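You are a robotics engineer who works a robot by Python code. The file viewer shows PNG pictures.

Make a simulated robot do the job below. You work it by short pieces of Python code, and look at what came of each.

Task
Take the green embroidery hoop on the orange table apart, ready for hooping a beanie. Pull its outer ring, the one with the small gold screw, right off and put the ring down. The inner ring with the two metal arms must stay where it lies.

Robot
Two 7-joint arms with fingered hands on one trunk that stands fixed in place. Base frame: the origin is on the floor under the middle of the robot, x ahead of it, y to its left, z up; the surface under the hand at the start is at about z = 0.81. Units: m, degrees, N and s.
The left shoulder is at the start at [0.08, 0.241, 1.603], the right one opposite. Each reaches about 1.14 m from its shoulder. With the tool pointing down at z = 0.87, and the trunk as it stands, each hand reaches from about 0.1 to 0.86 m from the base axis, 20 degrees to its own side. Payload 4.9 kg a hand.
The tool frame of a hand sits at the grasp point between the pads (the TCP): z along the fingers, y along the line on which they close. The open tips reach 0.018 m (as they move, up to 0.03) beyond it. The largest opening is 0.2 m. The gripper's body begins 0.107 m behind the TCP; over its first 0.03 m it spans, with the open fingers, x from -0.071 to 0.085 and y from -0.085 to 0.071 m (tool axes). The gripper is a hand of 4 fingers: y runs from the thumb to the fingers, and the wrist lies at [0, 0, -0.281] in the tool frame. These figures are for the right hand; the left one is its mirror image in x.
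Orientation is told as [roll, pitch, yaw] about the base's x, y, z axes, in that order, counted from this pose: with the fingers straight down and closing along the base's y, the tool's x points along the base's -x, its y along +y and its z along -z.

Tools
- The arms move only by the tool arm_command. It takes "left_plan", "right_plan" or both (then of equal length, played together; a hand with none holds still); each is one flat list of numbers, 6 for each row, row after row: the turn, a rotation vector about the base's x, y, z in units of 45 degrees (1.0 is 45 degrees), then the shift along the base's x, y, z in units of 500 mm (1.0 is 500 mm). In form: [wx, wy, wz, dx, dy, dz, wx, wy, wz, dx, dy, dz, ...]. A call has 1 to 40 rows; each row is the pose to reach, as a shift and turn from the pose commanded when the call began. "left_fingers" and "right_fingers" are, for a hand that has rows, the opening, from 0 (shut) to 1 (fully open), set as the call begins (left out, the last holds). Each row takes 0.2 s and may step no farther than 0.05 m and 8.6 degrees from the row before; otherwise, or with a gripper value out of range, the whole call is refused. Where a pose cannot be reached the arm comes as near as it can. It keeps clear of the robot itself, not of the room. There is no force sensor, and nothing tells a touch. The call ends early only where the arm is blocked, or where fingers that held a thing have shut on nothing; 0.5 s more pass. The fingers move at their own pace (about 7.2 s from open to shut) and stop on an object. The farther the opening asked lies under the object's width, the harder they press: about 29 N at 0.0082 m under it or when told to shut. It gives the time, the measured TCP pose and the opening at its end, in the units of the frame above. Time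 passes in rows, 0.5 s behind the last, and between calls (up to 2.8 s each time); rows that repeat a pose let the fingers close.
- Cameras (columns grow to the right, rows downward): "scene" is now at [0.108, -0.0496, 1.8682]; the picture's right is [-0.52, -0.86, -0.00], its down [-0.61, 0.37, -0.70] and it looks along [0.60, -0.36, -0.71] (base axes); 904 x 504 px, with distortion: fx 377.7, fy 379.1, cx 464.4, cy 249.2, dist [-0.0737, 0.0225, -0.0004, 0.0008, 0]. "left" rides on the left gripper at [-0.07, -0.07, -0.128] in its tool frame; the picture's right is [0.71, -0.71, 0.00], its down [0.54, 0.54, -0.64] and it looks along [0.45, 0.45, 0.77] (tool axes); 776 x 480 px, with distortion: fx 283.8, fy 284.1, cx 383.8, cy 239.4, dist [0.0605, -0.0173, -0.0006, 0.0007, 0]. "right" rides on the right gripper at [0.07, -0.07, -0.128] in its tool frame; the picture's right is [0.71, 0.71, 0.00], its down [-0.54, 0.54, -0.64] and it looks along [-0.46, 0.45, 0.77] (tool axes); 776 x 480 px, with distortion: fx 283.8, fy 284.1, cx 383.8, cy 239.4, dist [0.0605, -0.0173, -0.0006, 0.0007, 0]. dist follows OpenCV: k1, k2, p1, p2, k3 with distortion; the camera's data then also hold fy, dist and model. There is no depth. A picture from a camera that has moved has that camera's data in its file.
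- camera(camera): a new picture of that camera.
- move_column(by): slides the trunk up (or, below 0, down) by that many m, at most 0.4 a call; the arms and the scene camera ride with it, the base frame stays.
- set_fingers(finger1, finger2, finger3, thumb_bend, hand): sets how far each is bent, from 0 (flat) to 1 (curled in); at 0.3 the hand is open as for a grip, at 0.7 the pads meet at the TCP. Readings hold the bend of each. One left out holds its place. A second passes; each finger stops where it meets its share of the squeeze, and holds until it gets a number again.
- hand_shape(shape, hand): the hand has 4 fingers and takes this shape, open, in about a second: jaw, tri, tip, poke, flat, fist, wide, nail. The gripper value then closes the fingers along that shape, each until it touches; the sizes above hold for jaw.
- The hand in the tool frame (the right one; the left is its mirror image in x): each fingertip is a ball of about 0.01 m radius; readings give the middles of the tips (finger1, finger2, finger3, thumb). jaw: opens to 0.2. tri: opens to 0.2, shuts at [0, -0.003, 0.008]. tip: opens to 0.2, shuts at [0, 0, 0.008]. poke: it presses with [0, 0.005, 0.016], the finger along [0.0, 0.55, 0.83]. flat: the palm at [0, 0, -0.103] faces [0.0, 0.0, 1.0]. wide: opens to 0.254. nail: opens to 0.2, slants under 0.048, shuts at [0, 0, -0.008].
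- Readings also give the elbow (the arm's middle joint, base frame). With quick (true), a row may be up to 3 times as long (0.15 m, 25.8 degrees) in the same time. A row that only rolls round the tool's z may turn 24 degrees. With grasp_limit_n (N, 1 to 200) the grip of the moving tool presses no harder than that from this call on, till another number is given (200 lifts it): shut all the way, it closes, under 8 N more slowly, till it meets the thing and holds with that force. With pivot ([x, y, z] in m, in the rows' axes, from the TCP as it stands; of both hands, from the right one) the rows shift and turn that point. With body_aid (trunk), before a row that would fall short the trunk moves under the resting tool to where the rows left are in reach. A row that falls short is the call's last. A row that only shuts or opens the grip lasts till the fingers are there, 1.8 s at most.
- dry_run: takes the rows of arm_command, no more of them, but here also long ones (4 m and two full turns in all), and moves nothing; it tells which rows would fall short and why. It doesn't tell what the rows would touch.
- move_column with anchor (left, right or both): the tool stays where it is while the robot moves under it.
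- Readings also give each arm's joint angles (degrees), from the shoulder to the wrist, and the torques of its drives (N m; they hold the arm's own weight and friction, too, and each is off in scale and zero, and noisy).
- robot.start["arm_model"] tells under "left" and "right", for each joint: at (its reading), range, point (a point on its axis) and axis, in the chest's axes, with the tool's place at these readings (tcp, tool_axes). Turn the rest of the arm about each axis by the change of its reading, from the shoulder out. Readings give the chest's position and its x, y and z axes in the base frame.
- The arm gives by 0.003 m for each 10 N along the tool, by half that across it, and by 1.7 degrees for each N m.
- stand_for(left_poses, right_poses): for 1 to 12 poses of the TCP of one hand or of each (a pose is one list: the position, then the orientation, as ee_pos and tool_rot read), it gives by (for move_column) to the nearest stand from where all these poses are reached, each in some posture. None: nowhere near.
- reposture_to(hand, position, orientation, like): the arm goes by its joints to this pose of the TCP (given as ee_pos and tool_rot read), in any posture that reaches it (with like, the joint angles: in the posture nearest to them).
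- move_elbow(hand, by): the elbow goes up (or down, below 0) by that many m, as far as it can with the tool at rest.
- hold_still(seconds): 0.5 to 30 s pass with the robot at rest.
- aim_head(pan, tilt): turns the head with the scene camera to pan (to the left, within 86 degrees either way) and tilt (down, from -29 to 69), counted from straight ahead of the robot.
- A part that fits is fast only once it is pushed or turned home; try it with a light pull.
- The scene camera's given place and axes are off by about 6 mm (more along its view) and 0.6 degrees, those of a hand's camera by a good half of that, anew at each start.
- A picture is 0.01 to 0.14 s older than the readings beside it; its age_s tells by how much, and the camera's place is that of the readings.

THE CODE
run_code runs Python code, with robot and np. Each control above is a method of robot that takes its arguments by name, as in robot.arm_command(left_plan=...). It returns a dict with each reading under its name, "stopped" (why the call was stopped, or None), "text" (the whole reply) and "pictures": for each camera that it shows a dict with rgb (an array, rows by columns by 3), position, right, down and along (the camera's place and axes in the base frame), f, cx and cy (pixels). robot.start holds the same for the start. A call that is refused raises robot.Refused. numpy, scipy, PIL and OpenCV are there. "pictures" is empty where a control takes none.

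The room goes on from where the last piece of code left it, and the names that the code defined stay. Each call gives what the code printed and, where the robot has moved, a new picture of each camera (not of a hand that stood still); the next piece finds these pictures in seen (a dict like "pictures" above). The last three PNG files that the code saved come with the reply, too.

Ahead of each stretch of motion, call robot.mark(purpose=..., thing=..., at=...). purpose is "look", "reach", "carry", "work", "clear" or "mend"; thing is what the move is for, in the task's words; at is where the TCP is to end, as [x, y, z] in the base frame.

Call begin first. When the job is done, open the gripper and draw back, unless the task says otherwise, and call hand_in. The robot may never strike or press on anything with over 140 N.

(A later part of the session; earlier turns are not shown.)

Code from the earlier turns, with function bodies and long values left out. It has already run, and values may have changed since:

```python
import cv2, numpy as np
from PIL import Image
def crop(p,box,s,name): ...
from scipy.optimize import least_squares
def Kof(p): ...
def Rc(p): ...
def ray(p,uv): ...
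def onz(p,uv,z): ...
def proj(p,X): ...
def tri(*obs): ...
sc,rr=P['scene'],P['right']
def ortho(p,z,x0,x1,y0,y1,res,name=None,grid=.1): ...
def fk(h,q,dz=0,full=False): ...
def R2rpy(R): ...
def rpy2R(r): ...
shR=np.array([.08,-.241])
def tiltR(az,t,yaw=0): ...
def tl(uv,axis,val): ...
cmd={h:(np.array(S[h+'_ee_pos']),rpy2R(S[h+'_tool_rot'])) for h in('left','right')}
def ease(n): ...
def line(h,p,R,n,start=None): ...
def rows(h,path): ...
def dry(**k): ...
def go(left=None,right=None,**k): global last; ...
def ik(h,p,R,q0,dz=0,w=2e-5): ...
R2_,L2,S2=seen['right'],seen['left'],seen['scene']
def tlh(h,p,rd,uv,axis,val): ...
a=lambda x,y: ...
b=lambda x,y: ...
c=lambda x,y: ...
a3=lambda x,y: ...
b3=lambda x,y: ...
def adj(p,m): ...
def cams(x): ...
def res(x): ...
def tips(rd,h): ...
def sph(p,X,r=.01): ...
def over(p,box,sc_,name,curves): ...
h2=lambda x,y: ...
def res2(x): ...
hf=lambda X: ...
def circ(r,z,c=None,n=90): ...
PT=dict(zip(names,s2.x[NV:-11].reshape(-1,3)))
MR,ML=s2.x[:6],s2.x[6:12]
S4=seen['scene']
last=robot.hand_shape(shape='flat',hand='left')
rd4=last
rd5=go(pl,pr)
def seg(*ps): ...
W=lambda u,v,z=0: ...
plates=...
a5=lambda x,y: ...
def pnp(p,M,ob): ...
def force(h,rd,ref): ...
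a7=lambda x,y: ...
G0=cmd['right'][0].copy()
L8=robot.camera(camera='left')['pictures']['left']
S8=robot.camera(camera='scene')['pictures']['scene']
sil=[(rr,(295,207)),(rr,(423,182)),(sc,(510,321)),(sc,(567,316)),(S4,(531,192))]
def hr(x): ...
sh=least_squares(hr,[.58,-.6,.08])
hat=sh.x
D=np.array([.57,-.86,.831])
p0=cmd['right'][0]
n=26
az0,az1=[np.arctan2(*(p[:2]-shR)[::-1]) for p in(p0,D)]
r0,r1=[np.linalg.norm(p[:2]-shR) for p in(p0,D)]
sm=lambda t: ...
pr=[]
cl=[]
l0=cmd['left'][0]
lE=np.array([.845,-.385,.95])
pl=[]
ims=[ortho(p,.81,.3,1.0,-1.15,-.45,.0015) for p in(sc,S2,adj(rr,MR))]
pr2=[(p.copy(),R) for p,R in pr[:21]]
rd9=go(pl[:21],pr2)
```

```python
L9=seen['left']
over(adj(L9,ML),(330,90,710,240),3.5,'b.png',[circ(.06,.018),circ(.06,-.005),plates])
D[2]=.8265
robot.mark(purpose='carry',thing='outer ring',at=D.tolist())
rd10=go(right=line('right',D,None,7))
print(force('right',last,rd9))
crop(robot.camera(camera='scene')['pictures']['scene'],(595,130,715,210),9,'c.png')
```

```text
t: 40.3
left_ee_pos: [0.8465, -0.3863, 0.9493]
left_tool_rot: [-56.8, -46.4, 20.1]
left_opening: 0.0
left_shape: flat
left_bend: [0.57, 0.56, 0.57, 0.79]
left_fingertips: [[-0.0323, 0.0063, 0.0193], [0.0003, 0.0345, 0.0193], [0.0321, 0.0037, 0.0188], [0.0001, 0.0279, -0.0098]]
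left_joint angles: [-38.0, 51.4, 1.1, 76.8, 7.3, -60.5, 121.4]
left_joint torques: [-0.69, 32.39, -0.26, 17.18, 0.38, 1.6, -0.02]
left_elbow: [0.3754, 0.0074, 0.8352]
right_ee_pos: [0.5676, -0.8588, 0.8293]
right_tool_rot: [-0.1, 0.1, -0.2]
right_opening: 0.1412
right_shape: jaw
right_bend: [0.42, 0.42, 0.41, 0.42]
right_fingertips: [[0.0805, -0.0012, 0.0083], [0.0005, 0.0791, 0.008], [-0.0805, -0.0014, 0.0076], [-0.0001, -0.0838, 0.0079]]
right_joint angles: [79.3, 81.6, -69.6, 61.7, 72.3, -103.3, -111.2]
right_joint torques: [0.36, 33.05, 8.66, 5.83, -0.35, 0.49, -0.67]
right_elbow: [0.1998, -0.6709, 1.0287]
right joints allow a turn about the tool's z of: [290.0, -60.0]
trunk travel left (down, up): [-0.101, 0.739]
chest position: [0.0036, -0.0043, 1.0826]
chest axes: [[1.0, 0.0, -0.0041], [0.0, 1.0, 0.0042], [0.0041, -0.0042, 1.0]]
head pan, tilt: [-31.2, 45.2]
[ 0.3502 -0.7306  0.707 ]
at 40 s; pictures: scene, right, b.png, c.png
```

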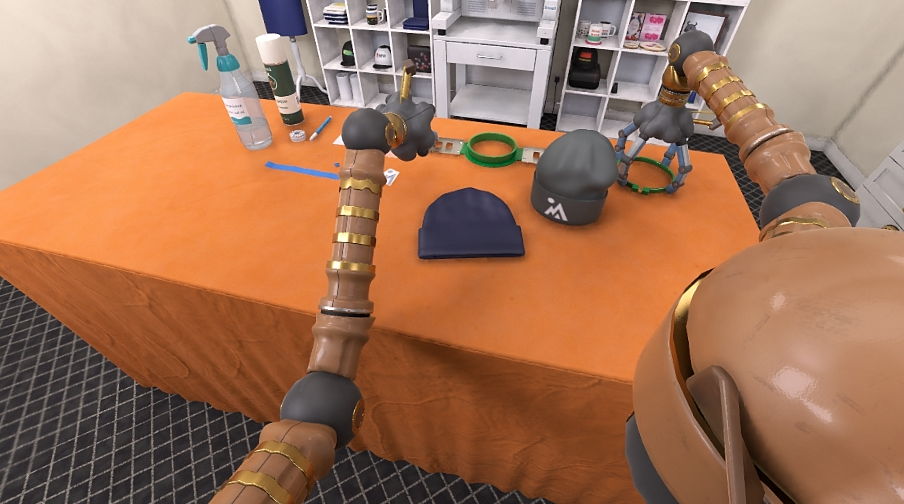

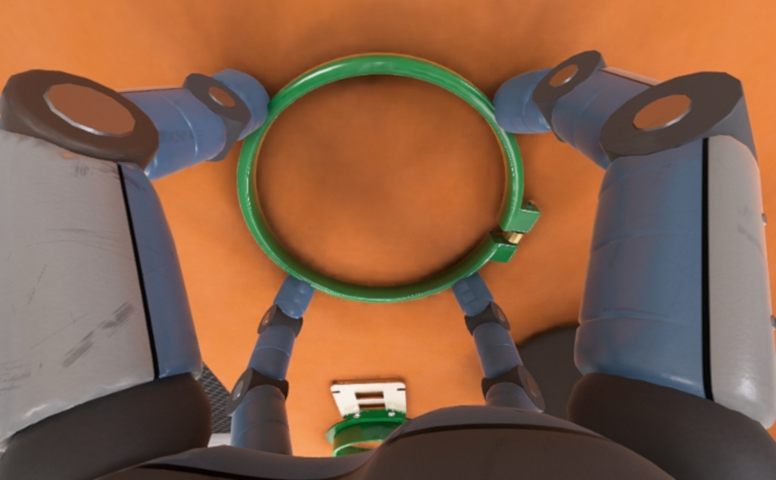

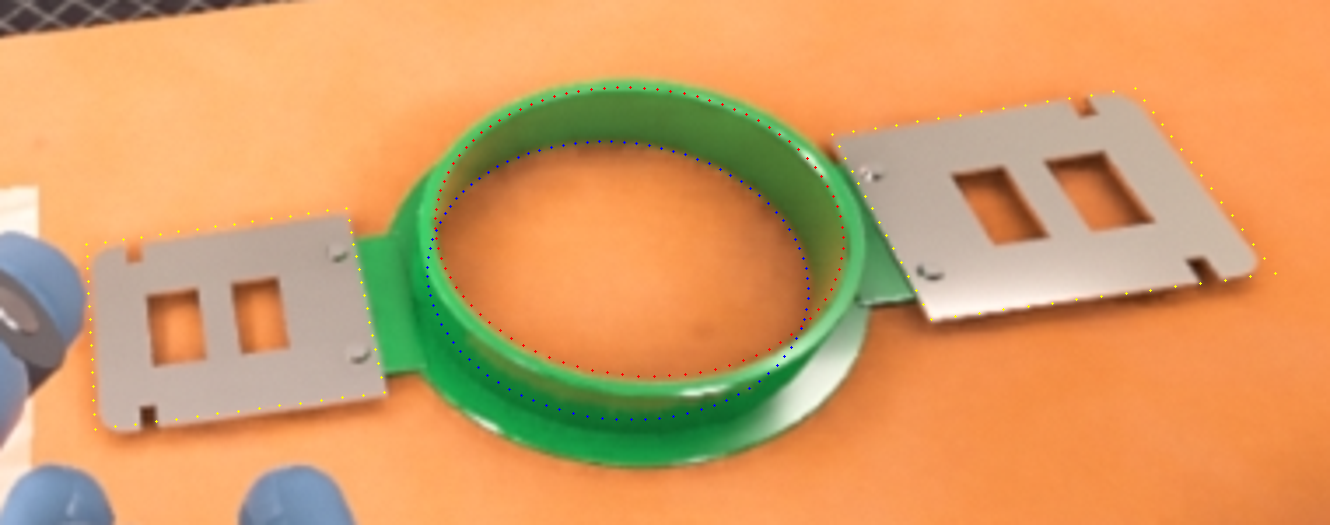

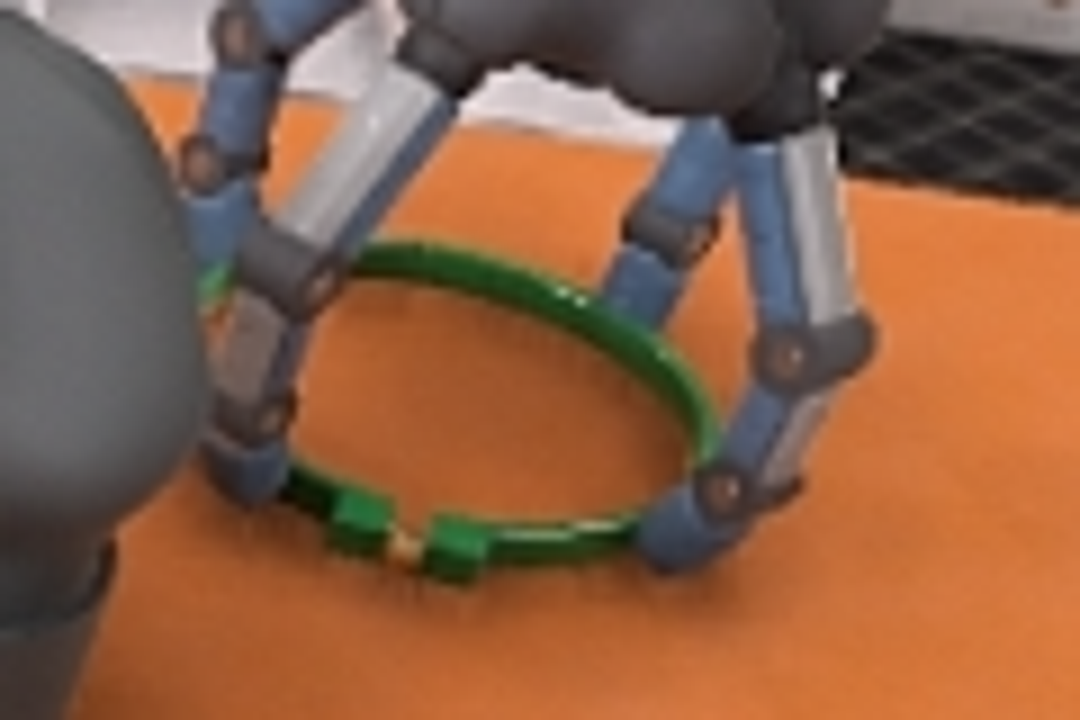

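```python
D[2]=.8235
robot.mark(purpose='carry',thing='outer ring',at=D.tolist())
rd11=go(right=line('right',D,None,2))
print(force('right',last,rd10))
```

```text
t: 41.1
left_ee_pos: [0.8465, -0.3853, 0.9484]
left_tool_rot: [-56.8, -46.4, 20.1]
left_opening: 0.0
left_shape: flat
left_bend: [0.57, 0.56, 0.57, 0.79]
left_fingertips: [[-0.0323, 0.0063, 0.0193], [0.0003, 0.0345, 0.0193], [0.0321, 0.0037, 0.0188], [0.0001, 0.0279, -0.0098]]
left_joint angles: [-38.1, 51.4, 1.1, 76.7, 7.2, -60.4, 121.4]
left_joint torques: [-1.3, 32.99, -0.73, 16.84, 0.36, 1.62, 0.03]
left_elbow: [0.3754, 0.0074, 0.8352]
right_ee_pos: [0.568, -0.8587, 0.8291]
right_tool_rot: [-0.1, 0.1, -0.1]
right_opening: 0.141
right_shape: jaw
right_bend: [0.42, 0.42, 0.42, 0.42]
right_fingertips: [[0.0805, -0.0012, 0.0083], [0.0011, 0.079, 0.008], [-0.0813, -0.0001, 0.0085], [-0.0001, -0.0838, 0.0079]]
right_joint angles: [79.1, 81.6, -69.5, 61.2, 72.2, -103.3, -111.5]
right_joint torques: [0.98, 29.14, 7.24, 5.47, -0.59, 0.96, -0.64]
right_elbow: [0.2042, -0.6676, 1.0312]
right joints allow a turn about the tool's z of: [290.0, -60.0]
trunk travel left (down, up): [-0.101, 0.739]
chest position: [0.004, -0.003, 1.0821]
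chest axes: [[1.0, 0.0, -0.0036], [0.0, 1.0, 0.0035], [0.0036, -0.0035, 1.0]]
head pan, tilt: [-31.2, 45.2]
[-1.2081  1.4198  5.4191]
at 41 s; pictures: scene
```

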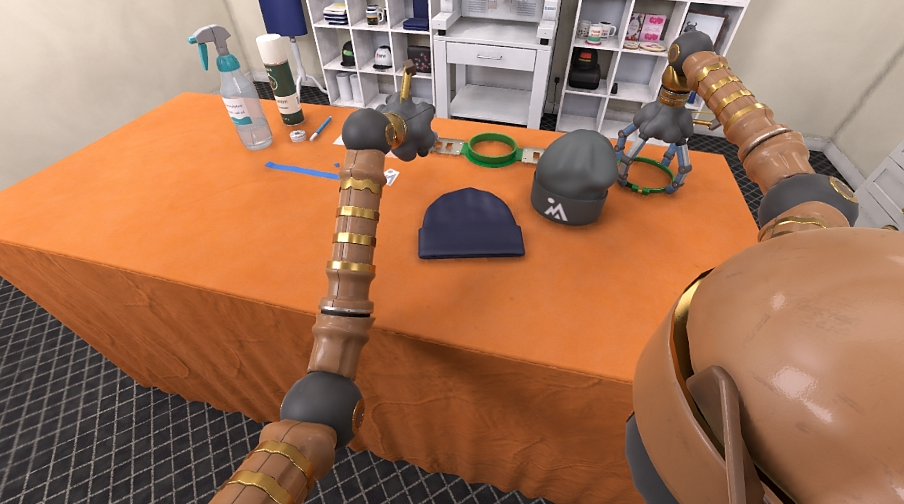

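```python
Rr=cmd['right'][1];E=np.array([D[0],D[1],.96])
pr=[(D+[0,0,.002],Rr)]*5+line('right',E,None,9,start=(D+[0,0,.002],Rr))
d=robot.dry_run(right_plan=rows('right',pr))['text'];print(d)
if 'fall short' not in d:
    robot.mark(purpose='clear',thing='outer ring',at=E.tolist())
    rd12=go(right=pr,right_fingers=.95)
    Sx=robot.camera(camera='scene')['pictures']['scene'];crop(Sx,(400,90,740,270),4,'c.png')
    Lx=robot.camera(camera='left')['pictures']['left'];over(adj(Lx,ML),(0,60,776,420),1.8,'b.png',[circ(.06,.018),circ(.06,-.005),plates,PT['paperF'][None]])
```

```text
every row is in reach
right fingertips at the last pose, as now bent (base frame): [[0.488, -0.86, 0.954], [0.567, -0.78, 0.954], [0.649, -0.859, 0.954], [0.568, -0.942, 0.954]]
t: 44.2
left_ee_pos: [0.8458, -0.3849, 0.949]
left_tool_rot: [-56.8, -46.5, 20.1]
left_opening: 0.0
left_shape: flat
left_bend: [0.57, 0.56, 0.57, 0.79]
left_fingertips: [[-0.0323, 0.0063, 0.0193], [0.0003, 0.0345, 0.0193], [0.0321, 0.0037, 0.0188], [0.0001, 0.0279, -0.0098]]
left_joint angles: [-38.0, 51.3, 1.1, 76.9, 7.3, -60.5, 121.4]
left_joint torques: [-0.85, 32.08, -0.58, 17.39, 0.37, 1.55, -0.05]
left_elbow: [0.375, 0.0117, 0.8386]
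right_ee_pos: [0.5683, -0.8595, 0.9634]
right_tool_rot: [-0.3, 0.1, -0.2]
right_opening: 0.1911
right_shape: jaw
right_bend: [0.32, 0.32, 0.32, 0.32]
right_fingertips: [[0.1048, -0.0003, 0.0081], [-0.0004, 0.1061, 0.0076], [-0.1048, -0.0002, 0.0079], [-0.0006, -0.104, 0.0079]]
right_joint angles: [78.1, 95.0, -73.2, 56.2, 84.4, -106.4, -111.8]
right_joint torques: [1.0, 32.48, 8.54, 2.39, -0.4, 0.65, -0.69]
right_elbow: [0.2087, -0.6681, 1.1337]
right joints allow a turn about the tool's z of: [280.0, -60.0]
trunk travel left (down, up): [-0.101, 0.739]
chest position: [0.0047, -0.0053, 1.0826]
chest axes: [[1.0, 0.0, -0.0041], [0.0, 1.0, 0.0041], [0.0041, -0.0041, 1.0]]
head pan, tilt: [-31.2, 45.2]
at 44 s; pictures: scene, right, c.png, b.png
```

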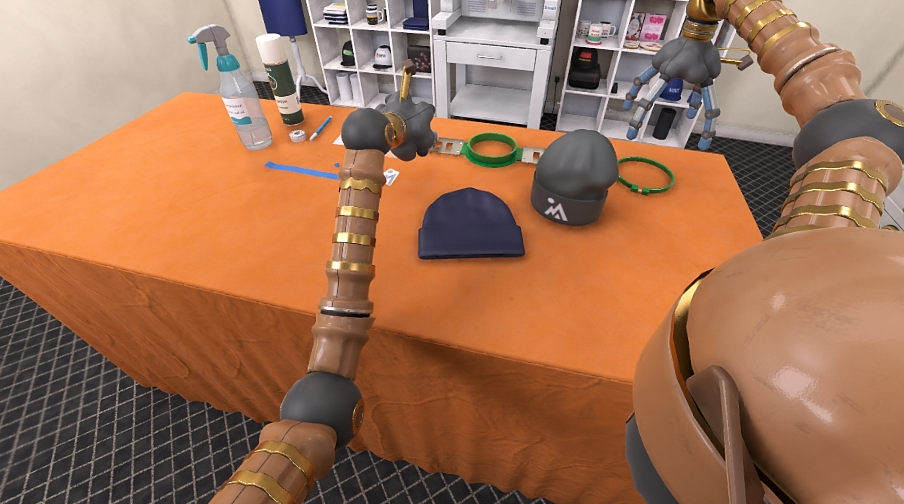

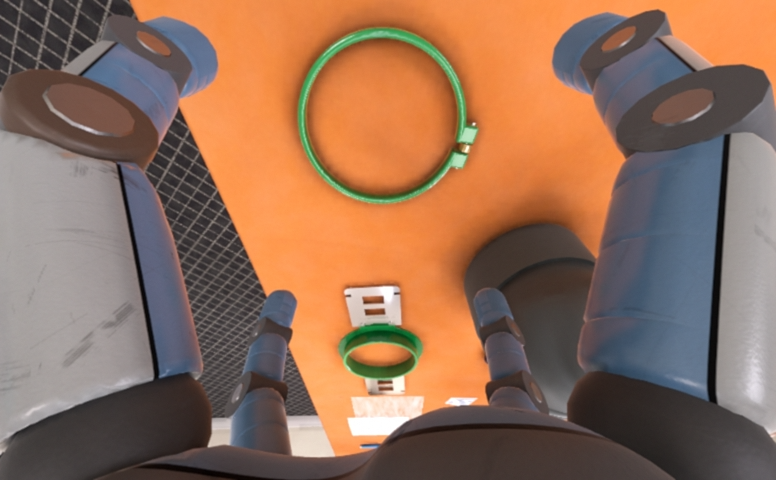

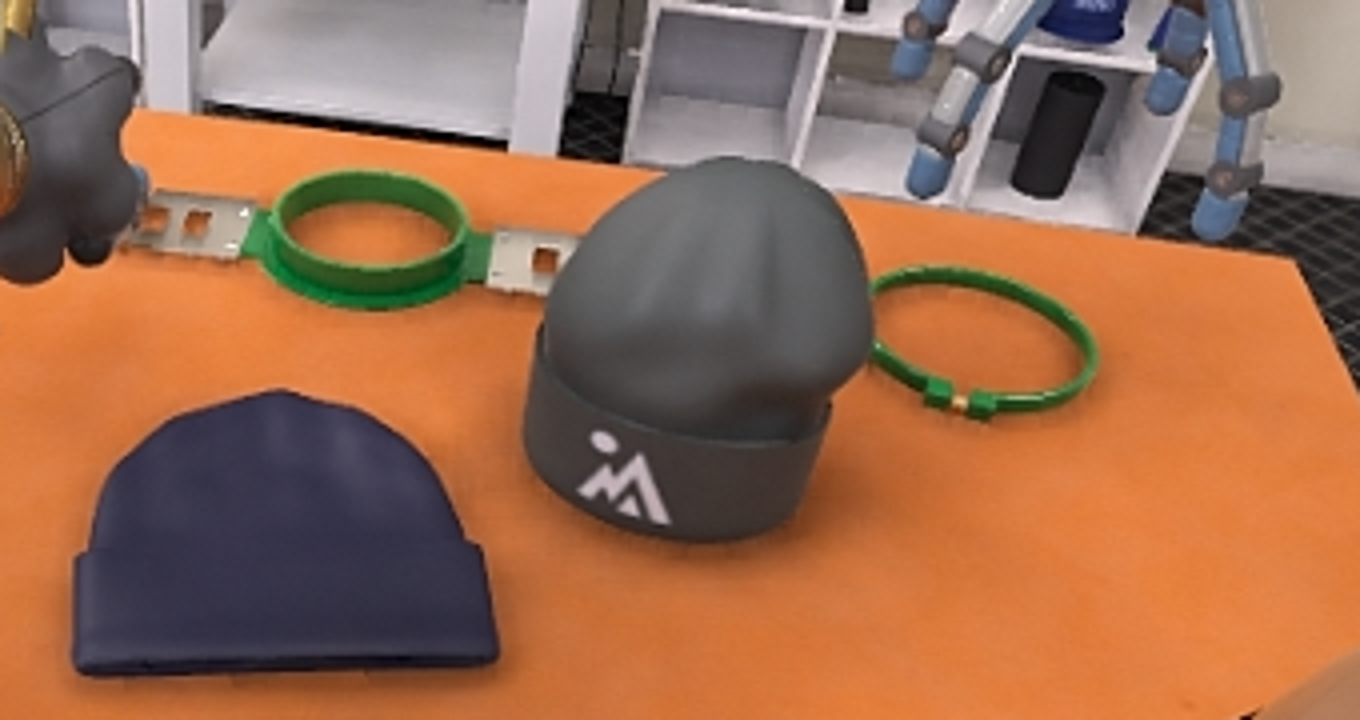

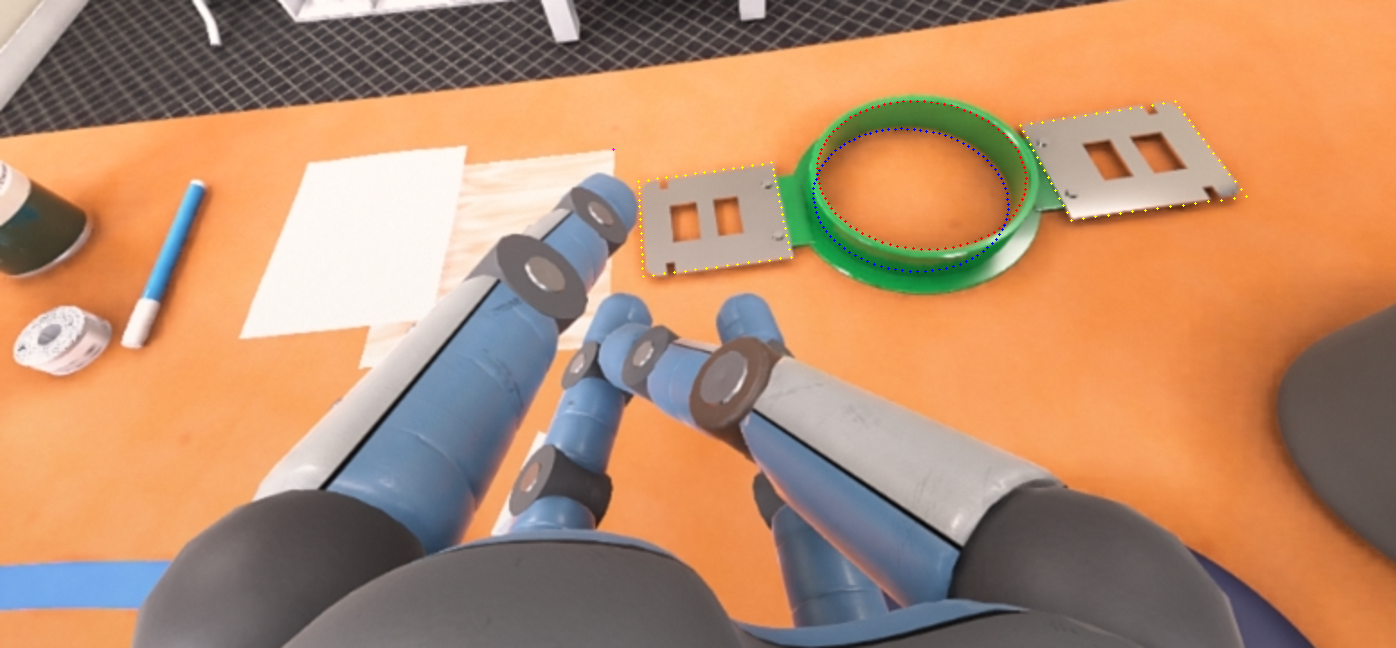

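Request:
hand_in()

```text
Handed in.
```

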